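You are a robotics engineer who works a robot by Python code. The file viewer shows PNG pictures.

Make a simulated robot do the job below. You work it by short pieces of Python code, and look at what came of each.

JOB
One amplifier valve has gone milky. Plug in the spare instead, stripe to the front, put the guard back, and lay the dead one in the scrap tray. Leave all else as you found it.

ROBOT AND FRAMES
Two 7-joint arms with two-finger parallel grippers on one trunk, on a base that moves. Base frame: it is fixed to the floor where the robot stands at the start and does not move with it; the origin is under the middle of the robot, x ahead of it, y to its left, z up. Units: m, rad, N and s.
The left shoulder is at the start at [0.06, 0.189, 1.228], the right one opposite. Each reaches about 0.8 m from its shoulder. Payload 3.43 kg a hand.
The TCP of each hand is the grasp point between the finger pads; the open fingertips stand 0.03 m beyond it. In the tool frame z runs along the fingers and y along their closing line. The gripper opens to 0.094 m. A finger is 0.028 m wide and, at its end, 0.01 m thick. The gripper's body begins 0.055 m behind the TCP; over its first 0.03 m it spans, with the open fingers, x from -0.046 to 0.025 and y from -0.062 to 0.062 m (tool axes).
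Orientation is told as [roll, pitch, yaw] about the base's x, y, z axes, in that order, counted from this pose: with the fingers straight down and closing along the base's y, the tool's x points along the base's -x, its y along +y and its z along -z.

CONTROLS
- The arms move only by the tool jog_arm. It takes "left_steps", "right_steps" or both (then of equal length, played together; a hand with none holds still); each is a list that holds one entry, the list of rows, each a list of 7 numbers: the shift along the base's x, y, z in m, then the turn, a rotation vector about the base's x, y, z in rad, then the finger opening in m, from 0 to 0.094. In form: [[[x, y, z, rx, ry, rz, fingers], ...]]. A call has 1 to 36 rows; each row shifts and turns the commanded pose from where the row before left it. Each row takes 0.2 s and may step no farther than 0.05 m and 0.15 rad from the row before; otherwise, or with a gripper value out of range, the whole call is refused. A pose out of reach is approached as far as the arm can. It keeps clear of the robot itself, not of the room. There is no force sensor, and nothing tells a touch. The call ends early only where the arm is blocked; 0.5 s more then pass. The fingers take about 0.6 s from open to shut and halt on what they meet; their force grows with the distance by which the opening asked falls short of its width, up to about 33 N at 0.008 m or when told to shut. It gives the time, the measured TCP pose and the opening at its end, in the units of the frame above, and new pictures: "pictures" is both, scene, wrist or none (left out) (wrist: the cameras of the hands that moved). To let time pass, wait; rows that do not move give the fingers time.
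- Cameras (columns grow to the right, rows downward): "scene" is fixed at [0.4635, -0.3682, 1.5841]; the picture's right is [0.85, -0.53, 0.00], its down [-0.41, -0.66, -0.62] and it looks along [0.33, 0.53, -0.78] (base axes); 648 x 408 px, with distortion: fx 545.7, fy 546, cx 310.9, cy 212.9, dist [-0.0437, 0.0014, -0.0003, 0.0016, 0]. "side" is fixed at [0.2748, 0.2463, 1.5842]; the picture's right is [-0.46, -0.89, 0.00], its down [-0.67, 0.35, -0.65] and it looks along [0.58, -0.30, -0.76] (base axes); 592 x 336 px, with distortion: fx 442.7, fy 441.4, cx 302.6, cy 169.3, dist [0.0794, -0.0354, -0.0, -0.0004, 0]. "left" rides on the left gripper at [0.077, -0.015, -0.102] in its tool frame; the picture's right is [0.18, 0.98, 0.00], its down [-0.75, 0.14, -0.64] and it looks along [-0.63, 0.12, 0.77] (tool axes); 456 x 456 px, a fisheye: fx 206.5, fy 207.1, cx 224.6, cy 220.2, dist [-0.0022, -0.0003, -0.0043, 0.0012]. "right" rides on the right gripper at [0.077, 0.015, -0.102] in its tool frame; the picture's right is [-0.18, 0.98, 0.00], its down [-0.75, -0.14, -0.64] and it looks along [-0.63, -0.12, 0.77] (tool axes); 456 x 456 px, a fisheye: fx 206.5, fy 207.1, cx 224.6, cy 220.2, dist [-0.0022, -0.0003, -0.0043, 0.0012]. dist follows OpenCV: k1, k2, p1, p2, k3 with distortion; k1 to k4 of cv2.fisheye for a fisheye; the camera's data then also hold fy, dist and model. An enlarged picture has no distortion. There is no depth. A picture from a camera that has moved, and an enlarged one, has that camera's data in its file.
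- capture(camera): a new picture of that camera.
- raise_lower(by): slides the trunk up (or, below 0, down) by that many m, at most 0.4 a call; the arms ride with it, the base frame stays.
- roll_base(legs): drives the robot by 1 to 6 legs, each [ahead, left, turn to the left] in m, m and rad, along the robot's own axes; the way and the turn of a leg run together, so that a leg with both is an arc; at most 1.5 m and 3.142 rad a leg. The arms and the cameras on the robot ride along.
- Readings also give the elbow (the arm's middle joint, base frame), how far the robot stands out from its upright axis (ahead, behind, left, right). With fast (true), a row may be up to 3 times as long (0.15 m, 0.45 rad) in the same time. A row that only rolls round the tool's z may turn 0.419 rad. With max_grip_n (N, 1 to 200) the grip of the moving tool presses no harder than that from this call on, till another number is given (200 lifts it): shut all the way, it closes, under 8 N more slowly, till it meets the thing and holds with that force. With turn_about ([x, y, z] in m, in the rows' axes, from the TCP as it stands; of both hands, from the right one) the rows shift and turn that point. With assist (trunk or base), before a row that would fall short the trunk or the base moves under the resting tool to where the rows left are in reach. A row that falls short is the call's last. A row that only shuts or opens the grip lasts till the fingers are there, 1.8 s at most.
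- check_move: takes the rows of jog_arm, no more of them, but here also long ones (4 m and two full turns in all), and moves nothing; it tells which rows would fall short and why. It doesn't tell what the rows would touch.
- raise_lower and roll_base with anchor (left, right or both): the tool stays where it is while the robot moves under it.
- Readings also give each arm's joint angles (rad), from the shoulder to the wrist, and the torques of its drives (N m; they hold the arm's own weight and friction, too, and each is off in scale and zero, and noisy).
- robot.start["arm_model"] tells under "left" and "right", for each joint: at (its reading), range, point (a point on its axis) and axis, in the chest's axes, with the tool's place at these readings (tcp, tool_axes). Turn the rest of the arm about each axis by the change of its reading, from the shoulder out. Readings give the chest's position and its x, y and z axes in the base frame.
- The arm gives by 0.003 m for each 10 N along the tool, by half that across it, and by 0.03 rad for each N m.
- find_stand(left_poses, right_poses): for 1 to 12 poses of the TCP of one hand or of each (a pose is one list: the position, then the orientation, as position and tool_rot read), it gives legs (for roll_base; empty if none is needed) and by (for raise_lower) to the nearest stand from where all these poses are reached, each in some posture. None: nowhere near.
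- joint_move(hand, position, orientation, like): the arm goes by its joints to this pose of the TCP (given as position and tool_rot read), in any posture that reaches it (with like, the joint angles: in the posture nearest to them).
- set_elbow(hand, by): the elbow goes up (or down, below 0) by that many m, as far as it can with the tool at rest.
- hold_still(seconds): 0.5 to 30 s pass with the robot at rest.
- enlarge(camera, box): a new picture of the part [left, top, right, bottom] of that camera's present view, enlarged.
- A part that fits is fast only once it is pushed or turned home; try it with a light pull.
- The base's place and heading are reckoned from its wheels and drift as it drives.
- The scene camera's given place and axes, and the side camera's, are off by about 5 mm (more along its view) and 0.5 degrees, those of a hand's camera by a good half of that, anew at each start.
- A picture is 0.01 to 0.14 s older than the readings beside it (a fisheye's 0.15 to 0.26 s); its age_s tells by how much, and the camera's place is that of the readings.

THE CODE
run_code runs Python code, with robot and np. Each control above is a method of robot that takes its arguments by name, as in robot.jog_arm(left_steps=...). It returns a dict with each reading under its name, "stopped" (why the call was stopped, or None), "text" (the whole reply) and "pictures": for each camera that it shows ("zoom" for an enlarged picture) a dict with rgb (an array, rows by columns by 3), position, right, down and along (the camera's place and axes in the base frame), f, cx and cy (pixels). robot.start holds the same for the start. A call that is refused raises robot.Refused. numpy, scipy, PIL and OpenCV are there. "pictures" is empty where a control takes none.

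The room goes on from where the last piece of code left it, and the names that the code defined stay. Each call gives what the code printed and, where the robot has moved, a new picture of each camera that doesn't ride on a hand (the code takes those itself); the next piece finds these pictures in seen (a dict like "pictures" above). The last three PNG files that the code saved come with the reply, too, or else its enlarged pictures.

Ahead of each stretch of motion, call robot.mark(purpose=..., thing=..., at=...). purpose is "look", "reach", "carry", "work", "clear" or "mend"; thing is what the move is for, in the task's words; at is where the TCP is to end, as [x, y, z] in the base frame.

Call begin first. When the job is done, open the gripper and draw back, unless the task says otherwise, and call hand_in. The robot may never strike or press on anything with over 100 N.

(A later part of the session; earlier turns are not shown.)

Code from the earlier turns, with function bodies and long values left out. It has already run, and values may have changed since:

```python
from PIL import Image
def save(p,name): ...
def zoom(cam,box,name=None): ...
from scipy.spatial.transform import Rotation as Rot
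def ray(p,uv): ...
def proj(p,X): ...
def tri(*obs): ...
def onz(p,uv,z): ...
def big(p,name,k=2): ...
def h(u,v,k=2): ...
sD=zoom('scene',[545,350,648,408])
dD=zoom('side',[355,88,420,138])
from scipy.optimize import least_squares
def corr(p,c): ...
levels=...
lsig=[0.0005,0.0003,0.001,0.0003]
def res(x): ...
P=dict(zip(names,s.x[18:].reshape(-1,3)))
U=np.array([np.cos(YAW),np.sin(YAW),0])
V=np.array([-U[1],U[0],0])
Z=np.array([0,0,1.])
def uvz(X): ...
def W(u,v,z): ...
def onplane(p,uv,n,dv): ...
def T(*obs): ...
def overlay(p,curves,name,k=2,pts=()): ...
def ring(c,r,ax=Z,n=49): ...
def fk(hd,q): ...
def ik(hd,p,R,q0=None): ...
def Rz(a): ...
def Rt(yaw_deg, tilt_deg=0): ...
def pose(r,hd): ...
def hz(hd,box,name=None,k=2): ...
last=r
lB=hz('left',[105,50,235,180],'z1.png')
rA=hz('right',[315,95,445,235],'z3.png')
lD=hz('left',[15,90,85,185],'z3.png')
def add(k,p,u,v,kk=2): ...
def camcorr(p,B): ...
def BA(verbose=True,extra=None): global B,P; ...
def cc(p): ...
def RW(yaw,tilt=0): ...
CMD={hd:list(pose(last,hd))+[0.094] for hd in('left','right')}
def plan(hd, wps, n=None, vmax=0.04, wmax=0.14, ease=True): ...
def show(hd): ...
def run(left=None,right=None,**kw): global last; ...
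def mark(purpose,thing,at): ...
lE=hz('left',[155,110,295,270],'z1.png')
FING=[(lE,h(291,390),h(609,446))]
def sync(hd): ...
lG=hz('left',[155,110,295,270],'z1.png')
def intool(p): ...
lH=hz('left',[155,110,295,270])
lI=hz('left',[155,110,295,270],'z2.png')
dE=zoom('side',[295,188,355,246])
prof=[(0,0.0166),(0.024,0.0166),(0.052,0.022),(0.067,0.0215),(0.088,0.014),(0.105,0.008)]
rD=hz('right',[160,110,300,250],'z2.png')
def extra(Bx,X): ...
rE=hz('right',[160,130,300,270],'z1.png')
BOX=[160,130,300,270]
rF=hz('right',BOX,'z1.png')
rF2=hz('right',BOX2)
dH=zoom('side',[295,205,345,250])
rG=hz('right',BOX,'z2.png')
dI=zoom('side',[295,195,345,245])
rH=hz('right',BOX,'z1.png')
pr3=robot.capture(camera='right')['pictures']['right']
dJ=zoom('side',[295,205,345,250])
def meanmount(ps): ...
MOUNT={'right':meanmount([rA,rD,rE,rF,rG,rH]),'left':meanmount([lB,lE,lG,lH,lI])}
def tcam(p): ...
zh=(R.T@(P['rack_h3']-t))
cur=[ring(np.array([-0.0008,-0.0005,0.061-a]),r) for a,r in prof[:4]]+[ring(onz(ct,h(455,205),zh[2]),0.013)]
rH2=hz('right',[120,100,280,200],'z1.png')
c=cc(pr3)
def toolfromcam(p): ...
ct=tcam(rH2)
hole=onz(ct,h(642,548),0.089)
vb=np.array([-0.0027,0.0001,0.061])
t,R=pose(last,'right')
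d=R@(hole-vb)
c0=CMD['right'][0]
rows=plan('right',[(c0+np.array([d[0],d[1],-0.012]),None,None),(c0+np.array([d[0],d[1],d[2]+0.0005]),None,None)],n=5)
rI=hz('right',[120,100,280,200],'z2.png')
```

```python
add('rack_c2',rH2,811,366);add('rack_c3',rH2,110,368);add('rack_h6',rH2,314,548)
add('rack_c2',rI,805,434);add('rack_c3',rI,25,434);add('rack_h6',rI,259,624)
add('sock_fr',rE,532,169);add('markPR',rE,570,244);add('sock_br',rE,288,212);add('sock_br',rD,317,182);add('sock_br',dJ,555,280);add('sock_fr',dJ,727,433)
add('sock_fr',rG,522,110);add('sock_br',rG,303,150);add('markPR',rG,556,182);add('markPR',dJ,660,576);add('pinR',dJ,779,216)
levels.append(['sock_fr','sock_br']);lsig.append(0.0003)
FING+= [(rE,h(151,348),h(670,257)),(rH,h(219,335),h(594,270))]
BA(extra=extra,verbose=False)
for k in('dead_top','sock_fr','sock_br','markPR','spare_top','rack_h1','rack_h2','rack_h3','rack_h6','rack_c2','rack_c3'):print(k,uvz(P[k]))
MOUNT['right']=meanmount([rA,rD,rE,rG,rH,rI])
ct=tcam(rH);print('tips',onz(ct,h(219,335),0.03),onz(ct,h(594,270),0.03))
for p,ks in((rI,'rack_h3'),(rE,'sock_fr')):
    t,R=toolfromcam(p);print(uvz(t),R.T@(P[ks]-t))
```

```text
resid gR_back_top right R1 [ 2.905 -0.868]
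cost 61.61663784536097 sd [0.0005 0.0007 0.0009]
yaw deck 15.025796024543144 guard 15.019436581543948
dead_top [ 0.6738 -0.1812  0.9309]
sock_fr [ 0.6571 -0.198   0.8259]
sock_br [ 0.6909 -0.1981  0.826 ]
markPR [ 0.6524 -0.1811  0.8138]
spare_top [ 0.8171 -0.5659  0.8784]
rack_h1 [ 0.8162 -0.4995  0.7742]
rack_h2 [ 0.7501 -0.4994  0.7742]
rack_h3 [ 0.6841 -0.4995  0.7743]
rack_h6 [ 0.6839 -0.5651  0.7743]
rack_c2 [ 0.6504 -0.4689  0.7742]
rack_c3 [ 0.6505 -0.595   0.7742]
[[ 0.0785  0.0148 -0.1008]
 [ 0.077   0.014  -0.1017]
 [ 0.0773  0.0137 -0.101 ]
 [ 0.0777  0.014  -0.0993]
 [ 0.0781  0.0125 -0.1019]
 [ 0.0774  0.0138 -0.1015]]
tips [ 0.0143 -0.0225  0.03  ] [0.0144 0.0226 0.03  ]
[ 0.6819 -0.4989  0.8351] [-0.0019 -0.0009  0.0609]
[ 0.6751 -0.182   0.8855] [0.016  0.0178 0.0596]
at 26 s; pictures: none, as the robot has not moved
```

```python
def oncyl(p,uv,c,r):
    o,d=ray(p,uv);o2=(o-c)[:2];d2=d[:2];a=d2@d2;b=2*o2@d2;cc_=o2@o2-r*r;disc=b*b-4*a*cc_
    s=(-b-np.sqrt(max(disc,0)))/(2*a);X=o+d*s-c;X=uvz(X);return np.degrees(np.arctan2(X[1],X[0])),X[2]
def orange(p,box=None):
    im=p['rgb'].astype(float);m=(im[...,0]>120)&(im[...,0]>1.55*im[...,1])&(im[...,1]>1.25*im[...,2])
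    if box is not None:
        mm=np.zeros_like(m);mm[box[1]//2:box[3]//2,box[0]//2:box[2]//2]=True;m&=mm
    v,u=np.nonzero(m);return np.c_[u,v]
sp=P['spare_top']*[1,1,0]+Z*0.7743
overlay(cc(dD),[ring(sp+Z*a,r) for a,r in prof[:2]],'z1.png')
for p,box,c0_ in((dD,(460,440,510,550),sp),(lD,(400,800,460,835),sp),(dE,(555,500,595,595),W(0.6738,-0.1812,0.826))):
    px=orange(p,box);A=np.array([oncyl(cc(p),q,c0_,0.0172) for q in px]);A[:,0]%=360
    print(len(px),np.percentile(A[:,0],[3,50,97]),np.percentile(A[:,1],[3,97]))
print(T((sD,h(340,548)),(dD,h(488,461)))[0]-uvz(sp),T((sD,h(281,606)),(dD,h(478,535)))[0]-uvz(sp))
```

```text
218 [64.0212 71.2634 77.0864] [0.0032 0.0202]
9 [66.3997 69.9862 74.0444] [0.0105 0.0192]
210 [172.6982 178.2198 183.9331] [0.005  0.0223]
[0.0052 0.0166 0.0213] [0.0047 0.0167 0.0022]
at 26 s; pictures: z1.png
```

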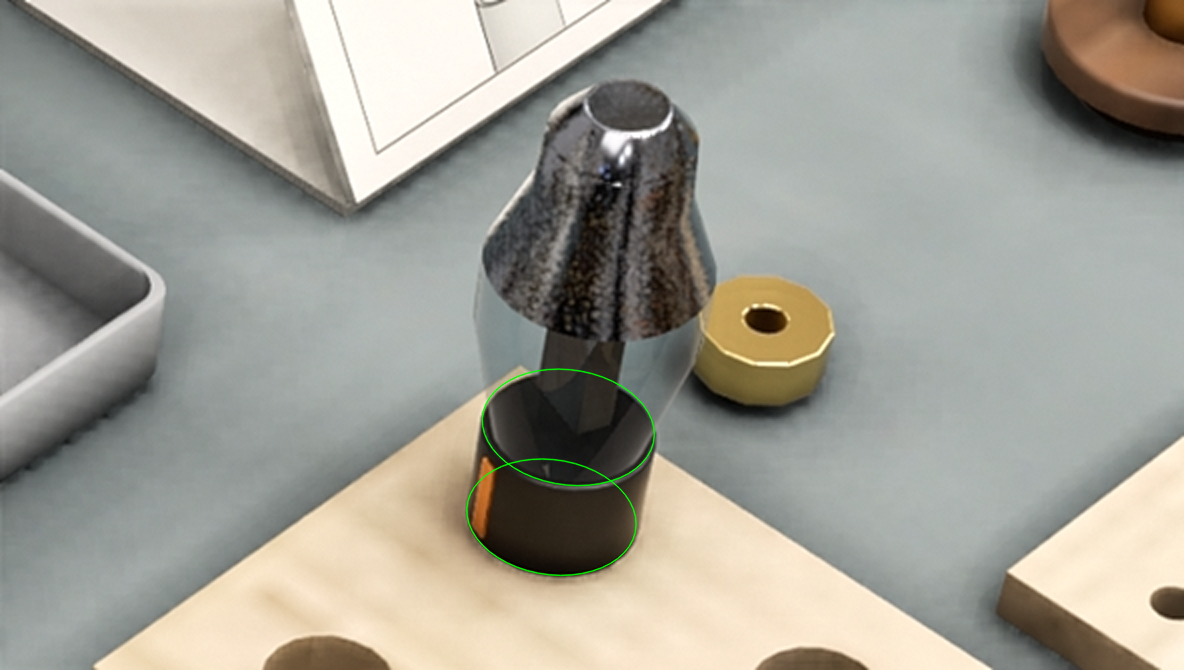

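```python
run(right=[[0,0,-0.0013,0,0,0,0.0]])
mark('clear','milky valve',W(0.682,-0.499,0.925))
run(right=[[0,0,0,0,0,0,0.064]])
rJ=hz('right',BOX,'z1.png');rJ['view']='R8'
```

```text
right uvz [ 0.6822 -0.499   0.832 ] rpy [-0.11 -0.17 10.51] w 0.0428 err [ 0.0005 -0.0003 -0.0012] [-0.0014 -0.0033  0.0089]
   q [0.14, 0.775, 0.78, 1.585, 0.115, -0.002, -0.447] tq [0.7, -11.2, -6.19, -0.53, -0.13, -0.03, 0.02]
t 26.4 stopped None chest [0.3784, -0.1699, 1.2281]
right uvz [ 0.6827 -0.4979  0.8322] rpy [-0.11 -0.17 10.51] w 0.0635 err [ 0.0009  0.0008 -0.001 ] [-0.0014 -0.0033  0.0089]
   q [0.14, 0.78, 0.773, 1.587, 0.115, -0.002, -0.447] tq [0.72, -12.09, -6.73, -0.29, -0.07, 0.04, -0.01]
t 27.5 stopped None chest [0.3786, -0.1701, 1.2279]
at 27 s; pictures: scene, side, z1.png
```

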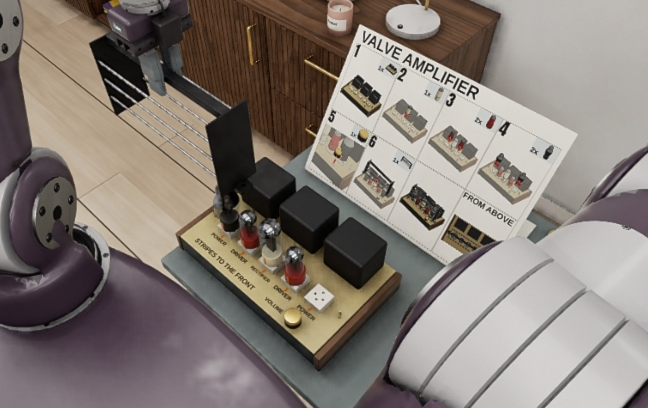

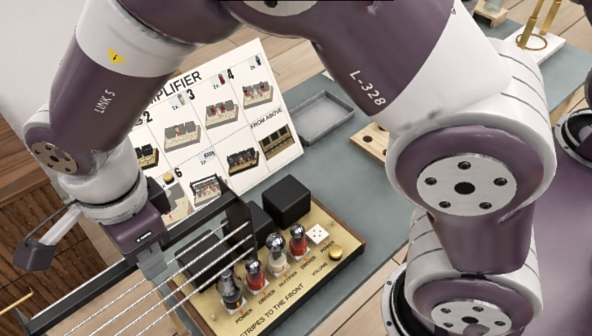

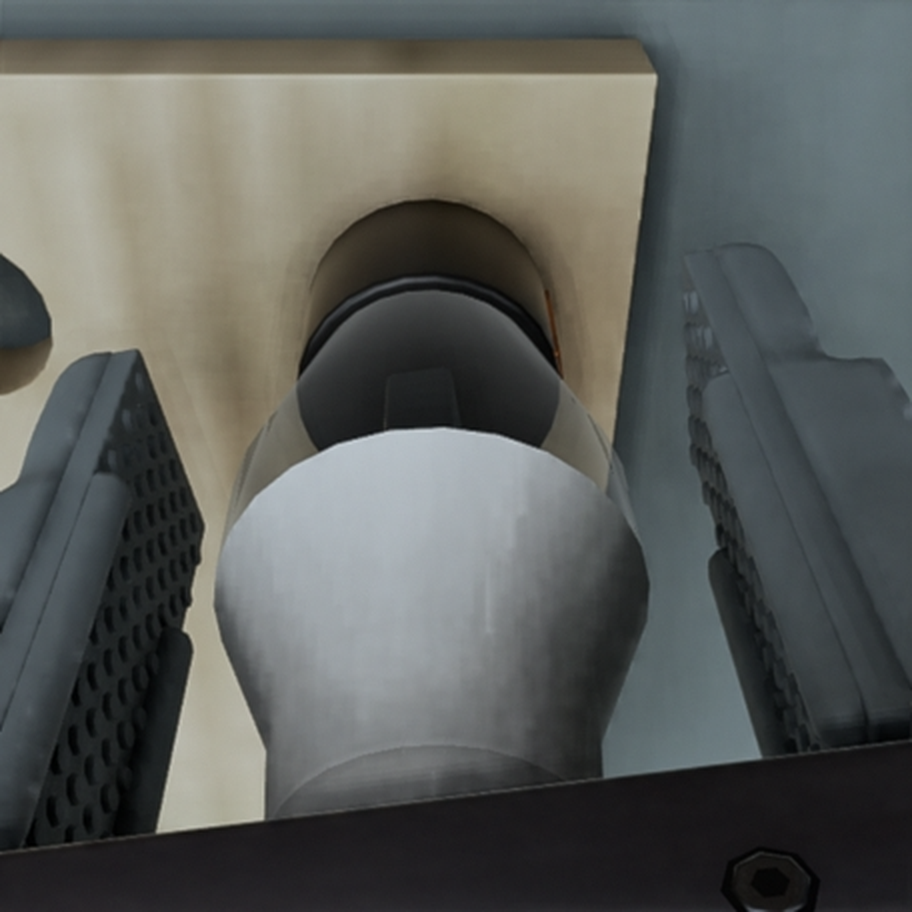

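```python
u0=uvz(CMD['right'][0])
mark('reach','spare valve',W(0.817,-0.566,0.834))
rows=plan('right',[(W(u0[0],u0[1],0.885),None,None),(W(u0[0]+0.012,u0[1]-0.003,0.922),RW(7),None),(W(0.75,-0.532,0.933),RW(-6),None),(W(0.817,-0.566,0.922),RW(-17.3),0.064)],vmax=0.034)
print(len(rows),robot.check_move(right_steps=[rows])['text'])
run(right=rows)
rK=hz('right',[160,110,300,250],'z1.png');rK['view']='R9'
pr4=robot.capture(camera='right')['pictures']['right']; pr4['cam']='right';big(pr4,'z2.png')
```

```text
8 every row is in reach
right uvz [ 0.8175 -0.5658  0.9249] rpy [ -0.06  -0.11 -16.94] w 0.0635 err [0.0005 0.0002 0.0029] [-0.0015 -0.0016  0.0063]
   q [0.244, 0.848, 0.44, 1.312, 0.003, 0.539, 0.04] tq [0.3, -15.41, -9.06, -2.53, -0.09, -0.02, 0.01]
t 29.8 stopped None chest [0.3788, -0.1703, 1.228]
at 30 s; pictures: scene, side, z1.png, z2.png
```

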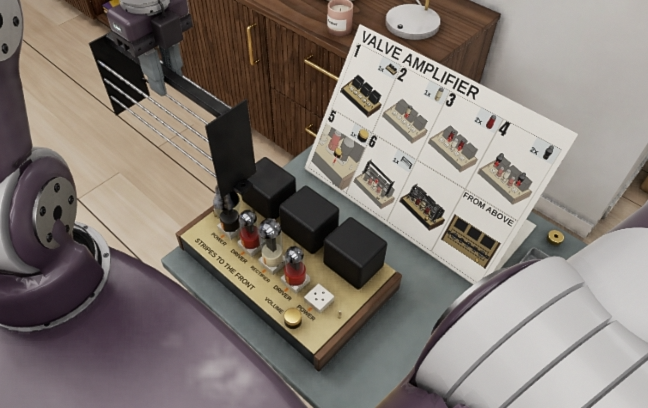

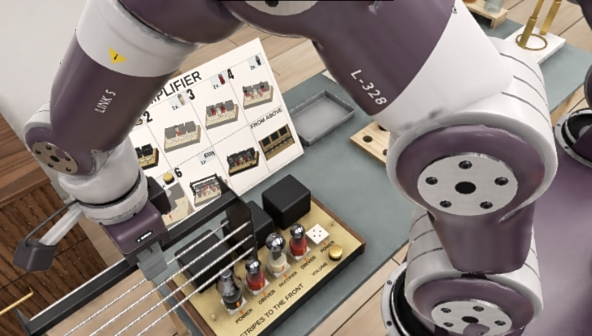

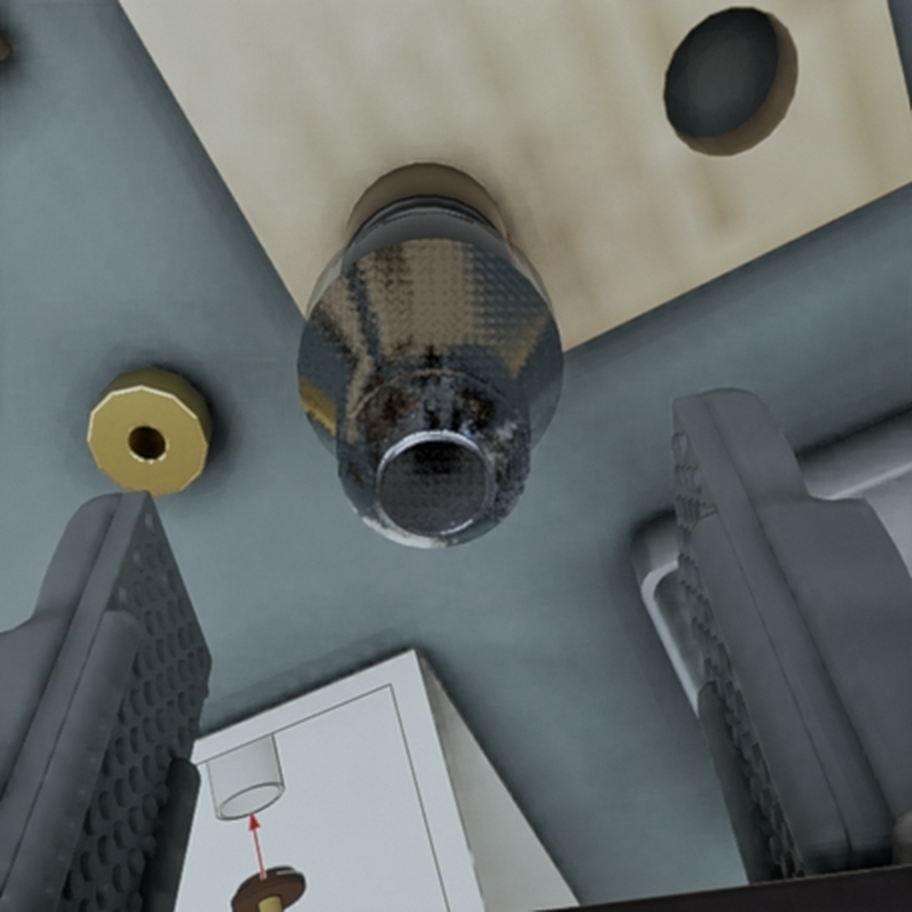

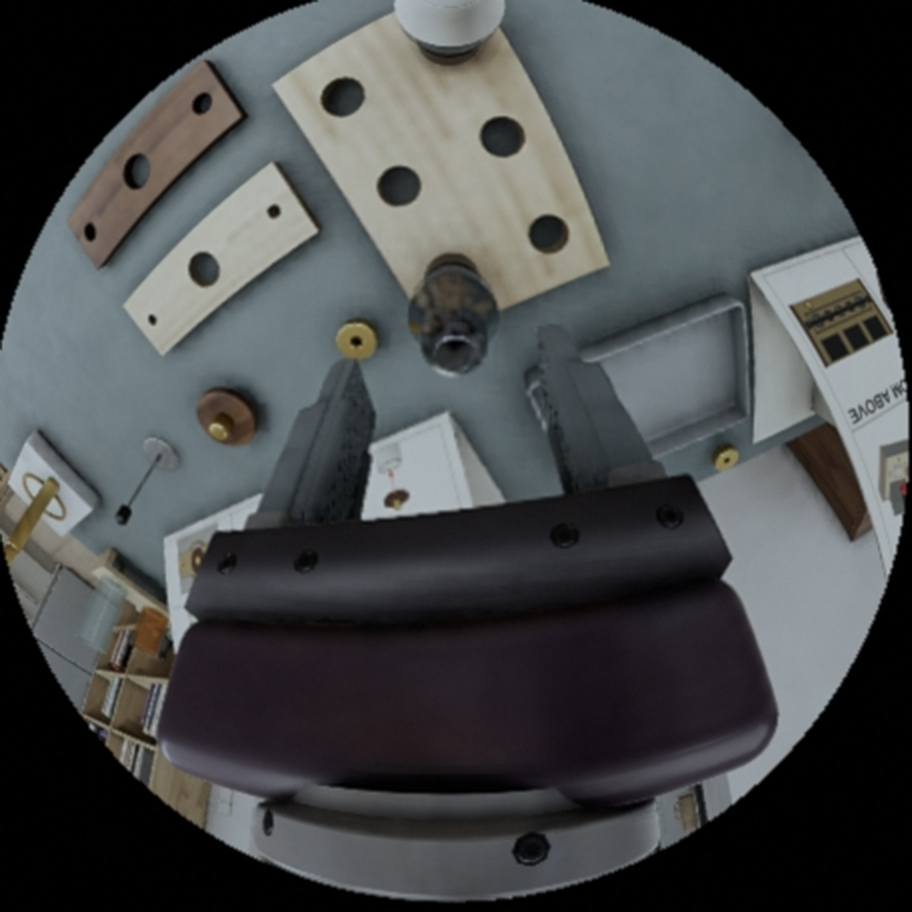

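```python
pr4['view']='R9';pr4['tool']=rK['tool']
add('spare_top',rK,435,484);add('rack_h1',rK,731,81);add('card2_c',rK,415,650)
add('rack_c3',pr4,273,85);add('rack_corner',pr4,609,265);add('rack_h6',pr4,342,96);add('rack_h2',pr4,502,136)
BA(extra=extra,verbose=False)
t,R=toolfromcam(rK);print(uvz(t),uvz(t-rK['tool'][0]),uvz(Rot.from_matrix(R@rK['tool'][1].T).as_rotvec()))
st=R.T@(P['spare_top']-t);print('spare top in tool',st,uvz(P['spare_top']),uvz(P['rack_h1']))
ax=R.T@Z
overlay(tcam(rK),[ring(st+ax*(a-0.1045),r) for a,r in prof],'z1.png')
```

```text
resid gR_back_top right R1 [ 3.2088 -1.1873]
  resid card2_c right R9 [ 0.9256 -2.6083]
cost 73.51423924143856 sd [0.0005 0.0006 0.0009]
yaw deck 14.956498749056541 guard 14.987161757325559
[ 0.8159 -0.5667  0.9237] [-0.0016 -0.0009 -0.0012] [ 0.0055  0.0034 -0.0004]
spare top in tool [0.0005 0.0015 0.0446] [ 0.8158 -0.565   0.8791] [ 0.8155 -0.4992  0.7744]
at 30 s; pictures: z1.png
```

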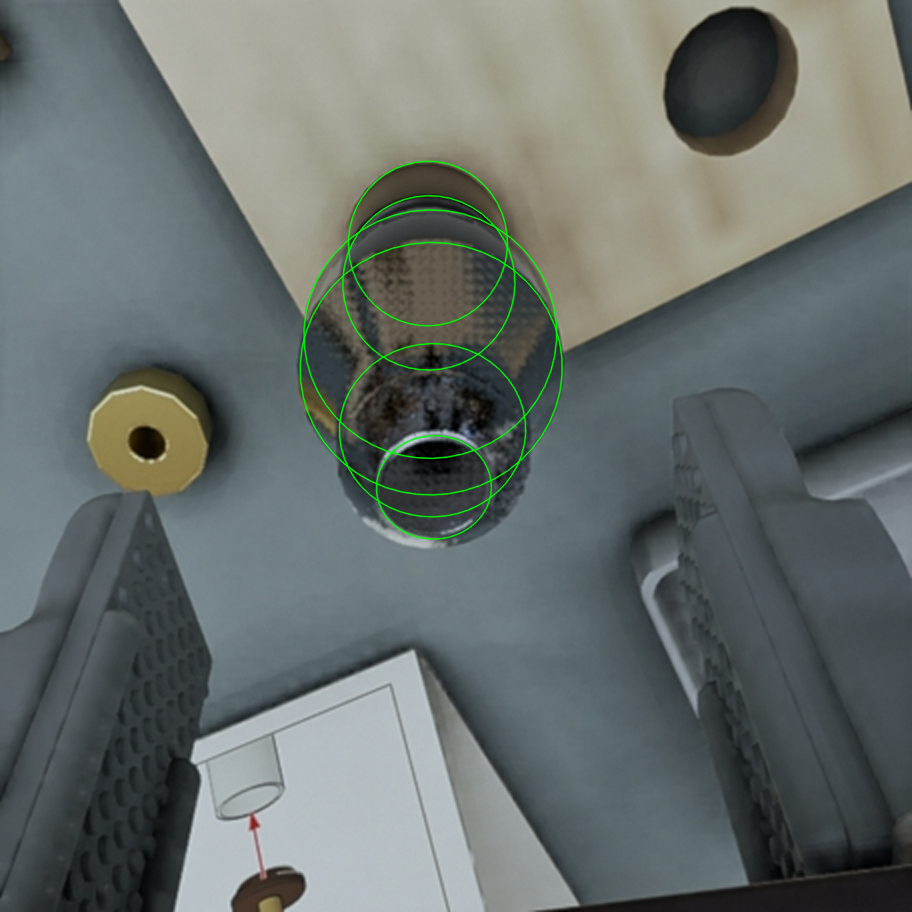

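```python
c0=CMD['right'][0];d=W(-0.0003,0.0017,0)
rows=plan('right',[(c0+d-Z*0.04,Rz(np.radians(-0.3))@CMD['right'][1],0.061),(c0+d-Z*0.0890,None,0.058)],n=5)
run(right=rows)
rL=hz('right',BOX,'z1.png');rL['view']='R10'
overlay(tcam(rL),[ring(np.array([0,0,0.0596-a]),r) for a,r in prof[:4]],'z2.png')
t,R=toolfromcam(rL);print(uvz(t),R.T@(P['spare_top']-t),R.T@Z)
```

```text
right uvz [ 0.8159 -0.5638  0.8333] rpy [ -0.17  -0.23 -17.39] w 0.0585 err [-0.0008  0.0005  0.0003] [-0.0041 -0.0029  0.0036]
   q [0.239, 1.101, 0.447, 1.143, -0.003, 0.445, 0.061] tq [0.47, -16.4, -8.67, -2.21, -0.09, -0.02, 0.01]
t 31.4 stopped None chest [0.379, -0.1702, 1.228]
[ 0.8155 -0.5648  0.8335] [-0.0003 -0.0001 -0.0456] [-0.0002 -0.0007 -1.    ]
at 31 s; pictures: scene, side, z1.png, z2.png
```

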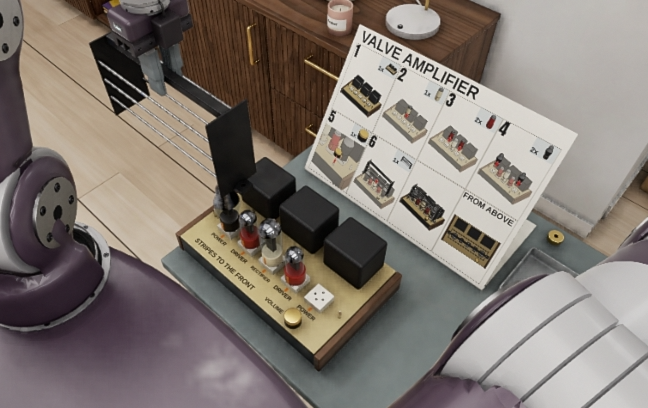

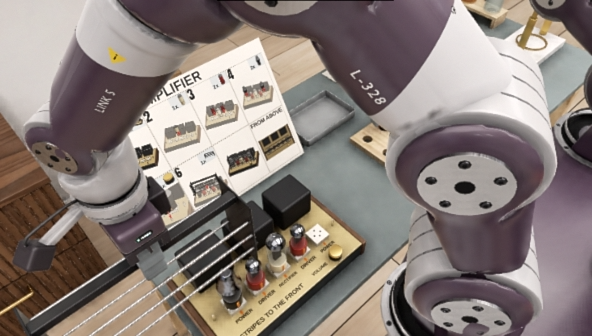

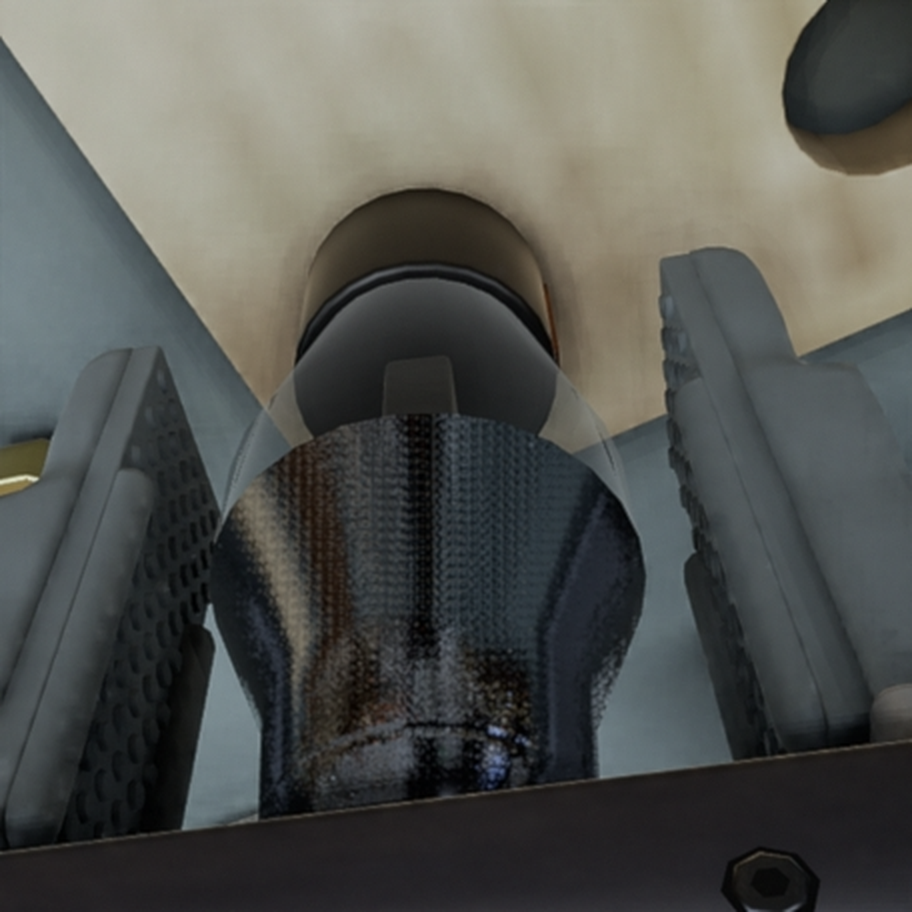

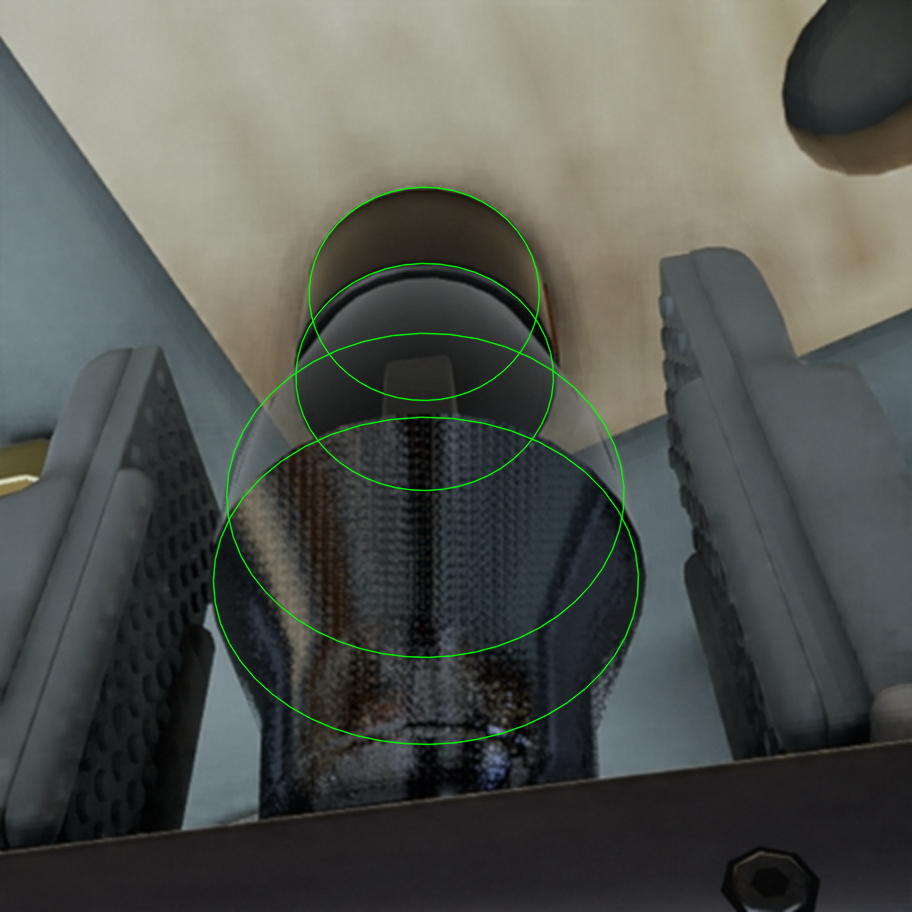

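```python
run(right=[[0,0,0,0,0,0,0.0]],max_grip_n=24)
rM=hz('right',BOX,'z1.png');rM['view']='R11'
print(last['right_width'])
```

```text
right uvz [ 0.816  -0.5642  0.8335] rpy [ -0.    -0.17 -17.45] w 0.0427 err [-0.0007  0.0001  0.0005] [-0.0009 -0.0029  0.0026]
   q [0.243, 1.101, 0.447, 1.143, 0.003, 0.445, 0.052] tq [0.55, -16.13, -9.09, -2.29, -0.03, -0.05, 0.0]
t 32.8 stopped None chest [0.3791, -0.1702, 1.228]
0.0427
at 33 s; pictures: scene, side, z1.png
```

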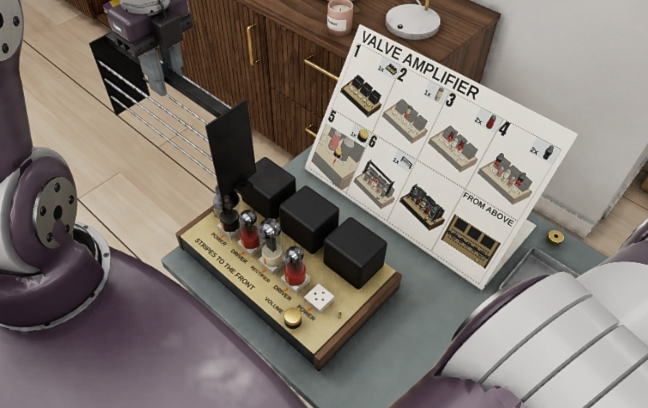

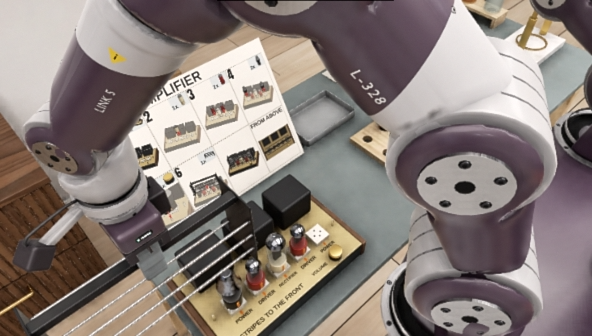

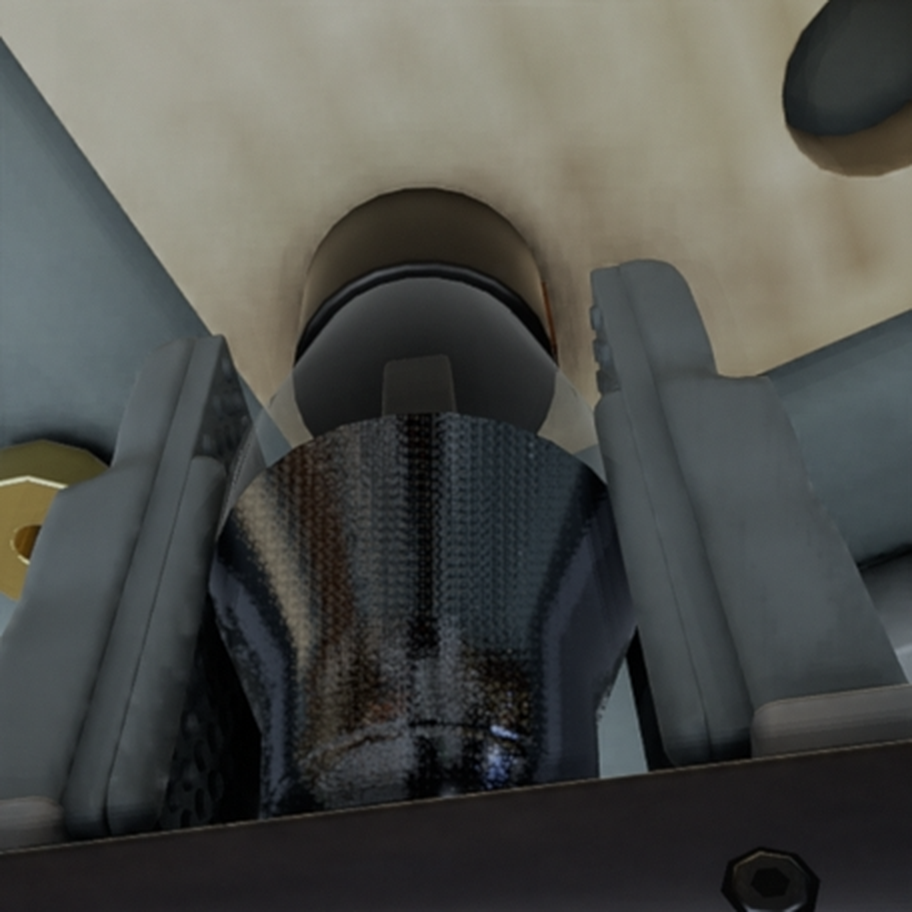

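```python
mark('carry','spare valve',W(0.675,-0.181,0.8855))
u0=uvz(CMD['right'][0])
rows=plan('right',[(W(u0[0],u0[1],0.858),None,None),(W(0.808,-0.54,0.893),RW(-9),None),(W(0.76,-0.42,0.925),RW(25),None),(W(0.69,-0.28,0.935),RW(68),None),(W(0.6755,-0.192,0.925),RW(88),None),(W(0.675,-0.1812,0.9035),RW(89.9),None)],vmax=0.036,wmax=0.13)
print(len(rows),robot.check_move(right_steps=[rows])['text'])
run(right=rows)
rN=hz('right',BOX,'z1.png');rN['view']='R12'
rN2=hz('right',[195,135,265,205],'z2.png');rN2['view']='R12'
dK=zoom('side',[295,205,345,250]);dK['cam']='side';big(dK,'z3.png')
```

```text
17 every row is in reach
right uvz [ 0.676  -0.1795  0.9038] rpy [ 0.23 -0.23 90.21] w 0.0427 err [0.001  0.0017 0.0003] [0.004  0.004  0.0054]
   q [-0.745, 0.754, 0.562, 1.45, 0.019, 0.372, -0.855] tq [-0.03, -13.86, -8.54, -2.05, 0.01, 0.02, -0.03]
t 36.6 stopped None chest [0.3789, -0.1699, 1.2269]
at 37 s; pictures: scene, side, z1.png, z2.png, z3.png
```

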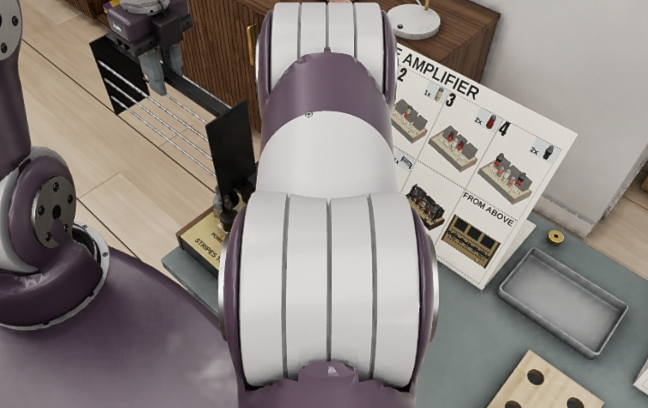

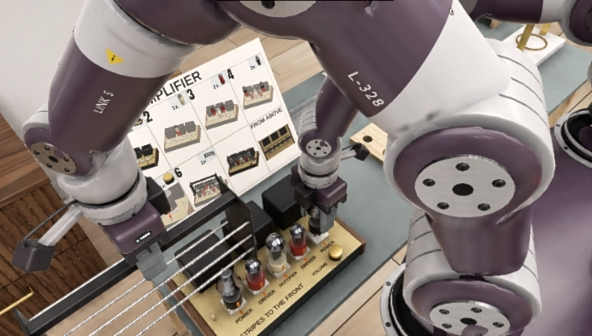

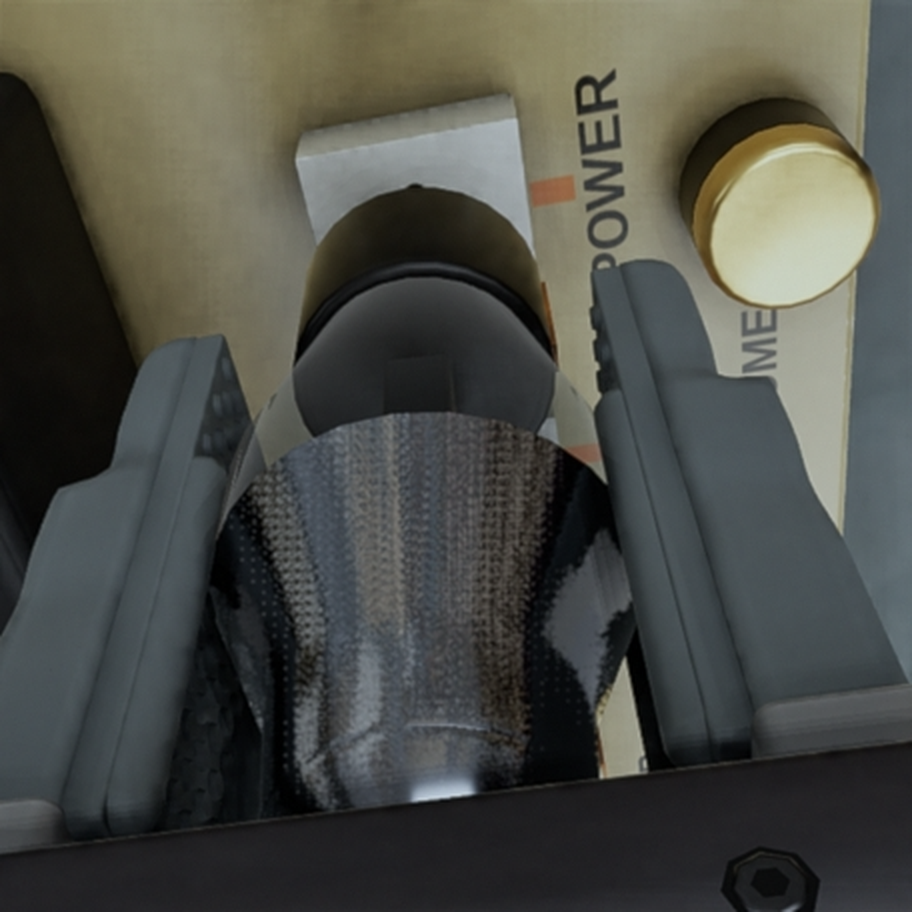

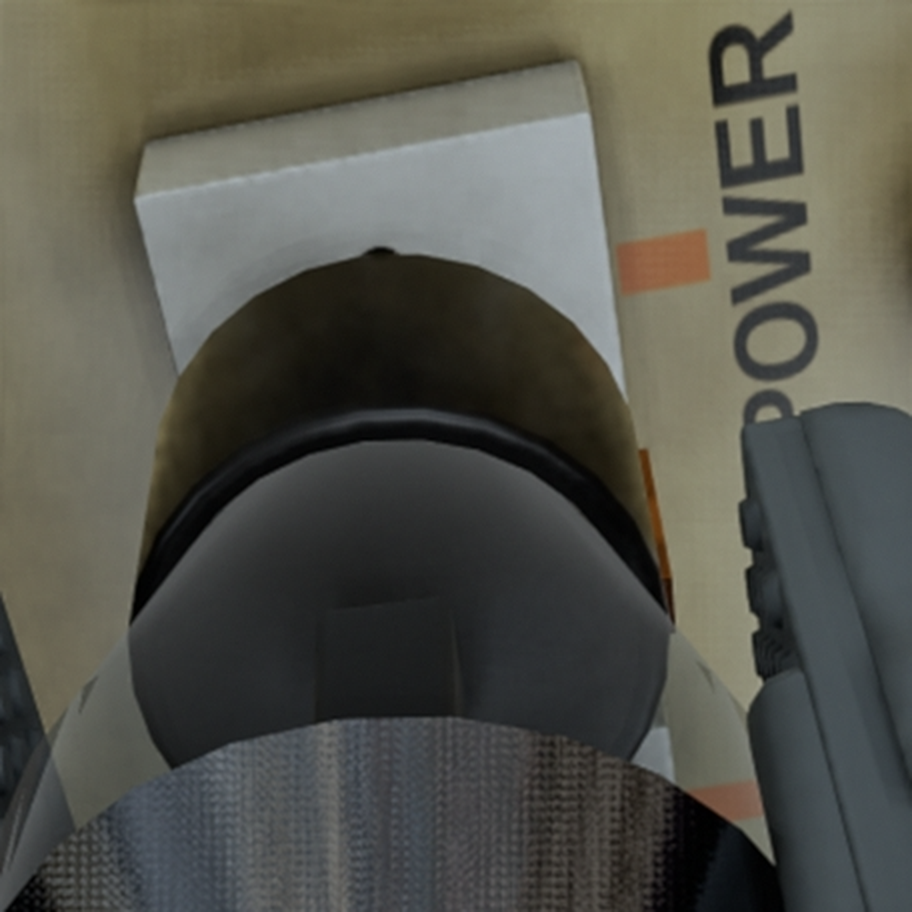

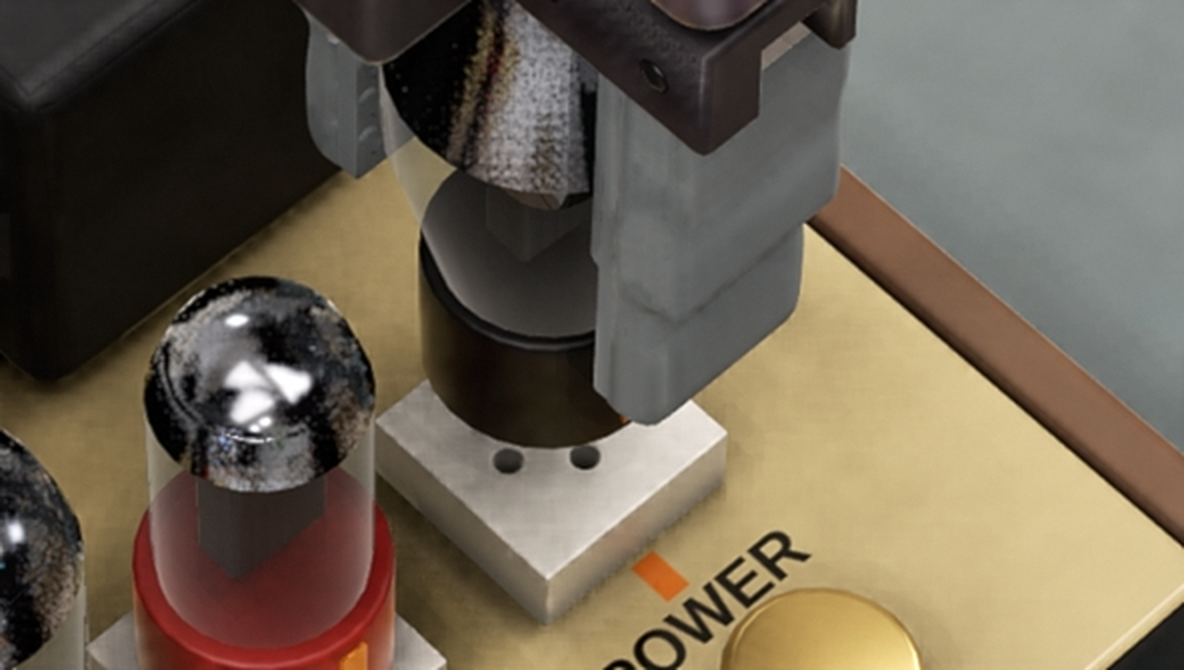

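```python
from scipy.ndimage import map_coordinates,gaussian_filter
add('sock_fr',rN2,588,113);add('sock_br',rN2,136,201);add('markPR',rN2,663,261)
add('sock_fr',rF,531,175);add('sock_br',rF,287,217);add('markPR',rF,569,249);add('pinR',rF,369,7)
add('sock_fl',dJ,549,582);add('sock_bl',dJ,377,421)
add('markDR',rG,585,444) if 0 else None
BA(extra=extra,verbose=False)
SC=(P['sock_fr']+P['sock_br'])/2+V*np.linalg.norm(P['sock_fr']-P['sock_br'])/2;print('socket centre',uvz(SC),np.linalg.norm(P['sock_fr']-P['sock_br']))
print(uvz(np.mean([onz(cc(dJ),h(*a),SC[2]) for a in((555,280),(727,433),(549,582),(377,421))],0)))
def edges(c,cen,r,a0,a1,pol,n=25,w=5):
    g=gaussian_filter(c['rgb'].astype(float).mean(2),0.7);out=[]
    for a in np.radians(np.linspace(a0,a1,n)):
        e=U*np.cos(a)+V*np.sin(a);e2=U*np.cos(a+.01)+V*np.sin(a+.01)
        q=proj(c,cen+r*e);tg=proj(c,cen+r*e2)-q;nr=np.array([tg[1],-tg[0]]);nr/=np.linalg.norm(nr)
        if nr@(q-proj(c,cen))<0:nr=-nr
        s=np.arange(-w,w+.01,0.1);pr_=map_coordinates(g,[q[1]+s*nr[1],q[0]+s*nr[0]],order=3);d=np.gradient(pr_)*pol
        out.append(q+nr*s[np.argmax(d)])
    return np.array(out)
def ringres(c,pts,cen,r):
    return np.array([np.linalg.norm(onz(c,q,cen[2])-cen)-r for q in pts])
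def fitbase(views,cen,r=None,r0=0.0168):
    for it in range(2):
        E=[(c,edges(c,cen,r or r0,a0,a1,1)) for c,a0,a1 in views]
        f=lambda x:np.concatenate([ringres(c,e,x[:3],r or x[3]) for c,e in E])*1e3
        s=least_squares(f,np.r_[cen,r0] if r is None else cen,loss='soft_l1',f_scale=0.1,x_scale=0.001);cen=s.x[:3]
    return cen,(r or s.x[3]),np.std(s.fun),E
for nm,hv,sv,dz in(('dead seated',rF,dH,0),('dead lifted',rG,dI,0.027),('spare',rN2,dK,0.02),('spare',rN,dK,0.02)):
    cen,r,sd,E=fitbase([(cc(hv),-150,-30),(cc(sv),70,170)],SC+Z*dz)
    t,R=toolfromcam(hv)
    print(nm,uvz(cen-SC),round(r,5),sd,'in tool',R.T@(cen-t),'tool',uvz(t),uvz(R[:,2]),uvz(R[:,1]))
overlay(cc(rN2),[ring(cen,r),ring(cen+Z*0.024,r)],'z1.png');overlay(cc(dK),[ring(cen,r),ring(cen+Z*0.024,r)],'z2.png')
```

```text
resid gR_back_top right R1 [ 3.1826 -1.1747]
  resid card2_c right R9 [ 0.9265 -2.6187]
cost 99.09907390338181 sd [0.0005 0.0006 0.0009]
yaw deck 14.93243566988281 guard 14.960739336334273
socket centre [ 0.6739 -0.1811  0.8263] 0.03340033657255601
[ 0.6738 -0.181   0.8263]
dead seated [0.0003 0.0001 0.0017] 0.017 0.20637752683394264 in tool [-0.0012  0.0004  0.0571] tool [ 0.675  -0.1821  0.8851] [-0.0076 -0.0013 -1.    ] [-1.     -0.0046  0.0077]
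dead lifted [ 0.0008 -0.0001  0.029 ] 0.01689 0.06061671022328636 in tool [-0.0016  0.0002  0.0576] tool [ 0.6752 -0.1827  0.9128] [-0.0051 -0.0005 -1.    ] [-1.     -0.0042  0.005 ]
spare [0.001  0.0004 0.0213] 0.01739 0.2756307017649164 in tool [-0.0003 -0.0005  0.0564] tool [ 0.6749 -0.1809  0.904 ] [-0.0092  0.0002 -1.    ] [-0.9999 -0.0042  0.0092]
spare [0.0008 0.0001 0.0213] 0.01764 0.32569377255517656 in tool [ 0.     -0.0004  0.0564] tool [ 0.6749 -0.1809  0.904 ] [-0.0092  0.0002 -1.    ] [-0.9999 -0.0042  0.0092]
at 37 s; pictures: z1.png, z2.png
```

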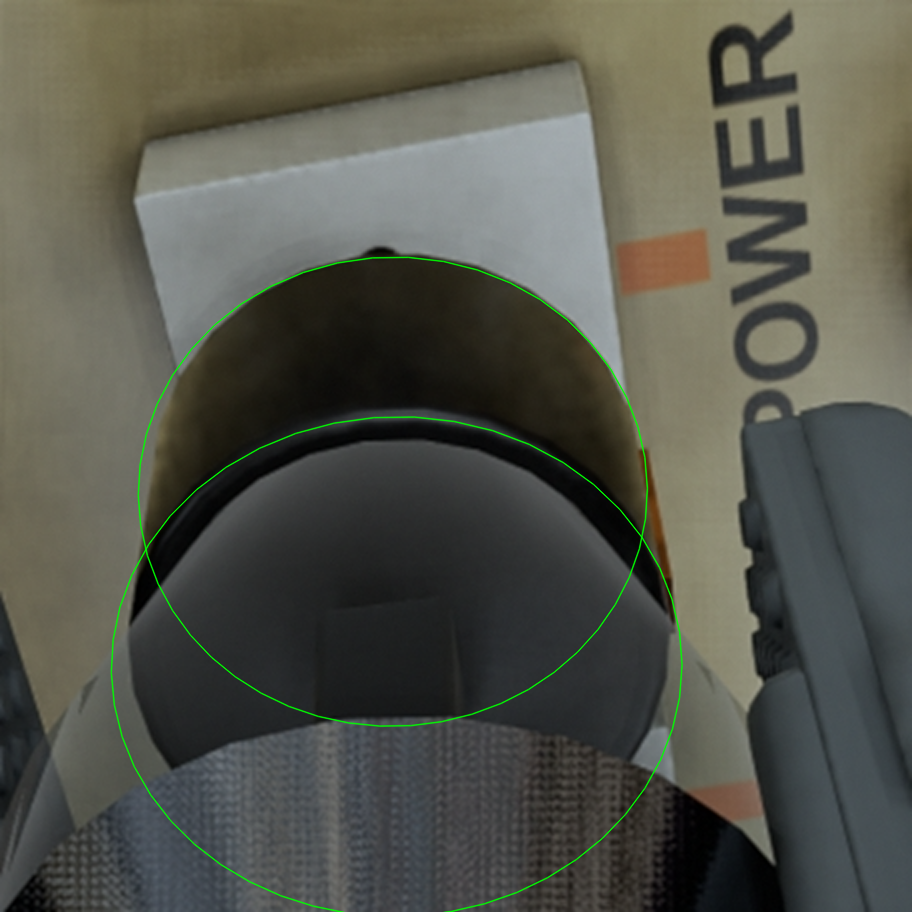

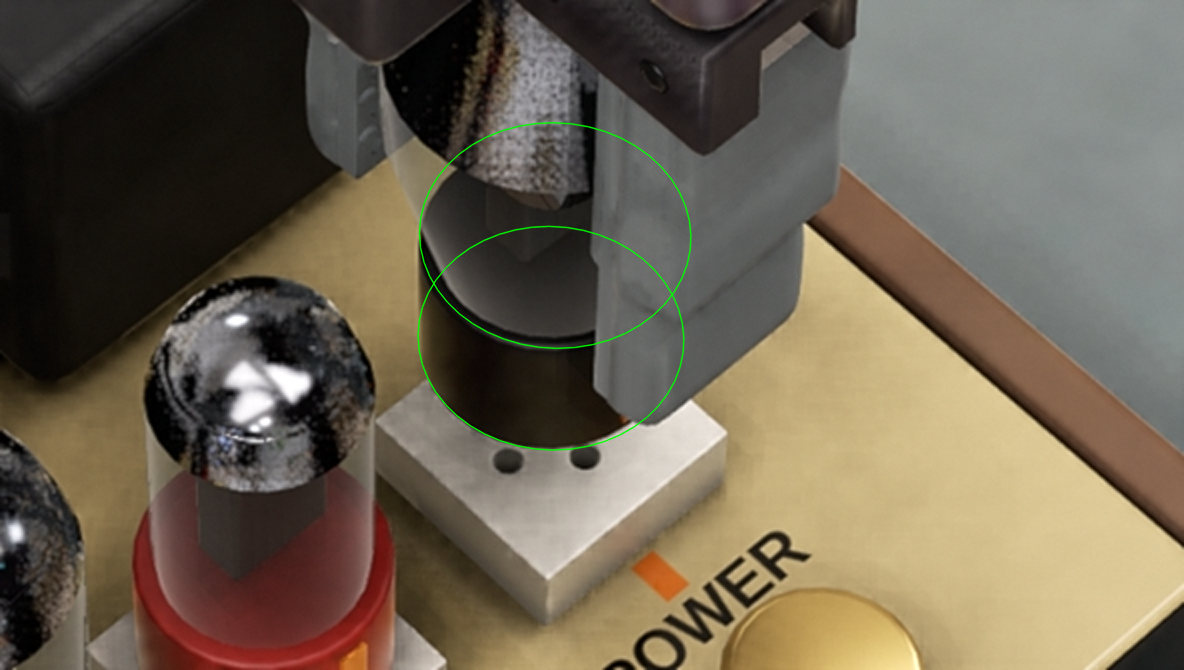

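```python
def stripe_angle(c,cen,uv,dz,r=0.0173):
    X=uvz(onz(c,uv,cen[2]+dz)-cen);return np.degrees(np.arctan2(X[1],X[0]))%360,np.hypot(X[0],X[1])
RES={}
for nm,hv,sv,dz in(('dead seated',rF,dH,0.0015),('dead seated2',rF2,dH,0.0015),('dead lifted',rG,dI,0.029),('spare2',rN2,dK,0.0213),('spare',rN,dK,0.0213)):
    cen=SC+Z*dz
    for it in range(2): cen,r,sd,E=fitbase([(cc(hv),-140,-40),(cc(sv),85,165)],cen,r=0.0169)
    t,R=toolfromcam(hv);RES[nm]=cen
    print(nm,uvz(cen-SC),round(sd,3),'in tool',R.T@(cen-t))
overlay(cc(rN2),[ring(RES['spare2'],0.0169),ring(RES['spare2']+Z*0.024,0.0169)],'z1.png')
def crop(p,box,k):
    im=Image.fromarray(p['rgb']).crop(box);return im.resize((im.width*k,im.height*k),Image.BICUBIC)
a=Image.new('RGB',(1440,840))
for i,p in enumerate((rF,rG,rN)): a.paste(crop(p,(240,85,320,225),6),(480*i,0))
a.save('z2.png');big(rF2,'z3.png')
```

```text
dead seated [0.0003 0.0001 0.0015] 0.046 in tool [-0.0012  0.0003  0.0573]
dead seated2 [0.0003 0.0001 0.0015] 0.072 in tool [-0.0012  0.0003  0.0573]
dead lifted [ 0.0008 -0.0001  0.029 ] 0.043 in tool [-0.0016  0.0002  0.0576]
spare2 [ 0.0007 -0.0001  0.0199] 0.292 in tool [ 0.0003 -0.0003  0.0578]
spare [ 0.0008 -0.0002  0.0198] 0.288 in tool [ 0.0003 -0.0003  0.0579]
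at 37 s; pictures: z1.png, z2.png, z3.png
```

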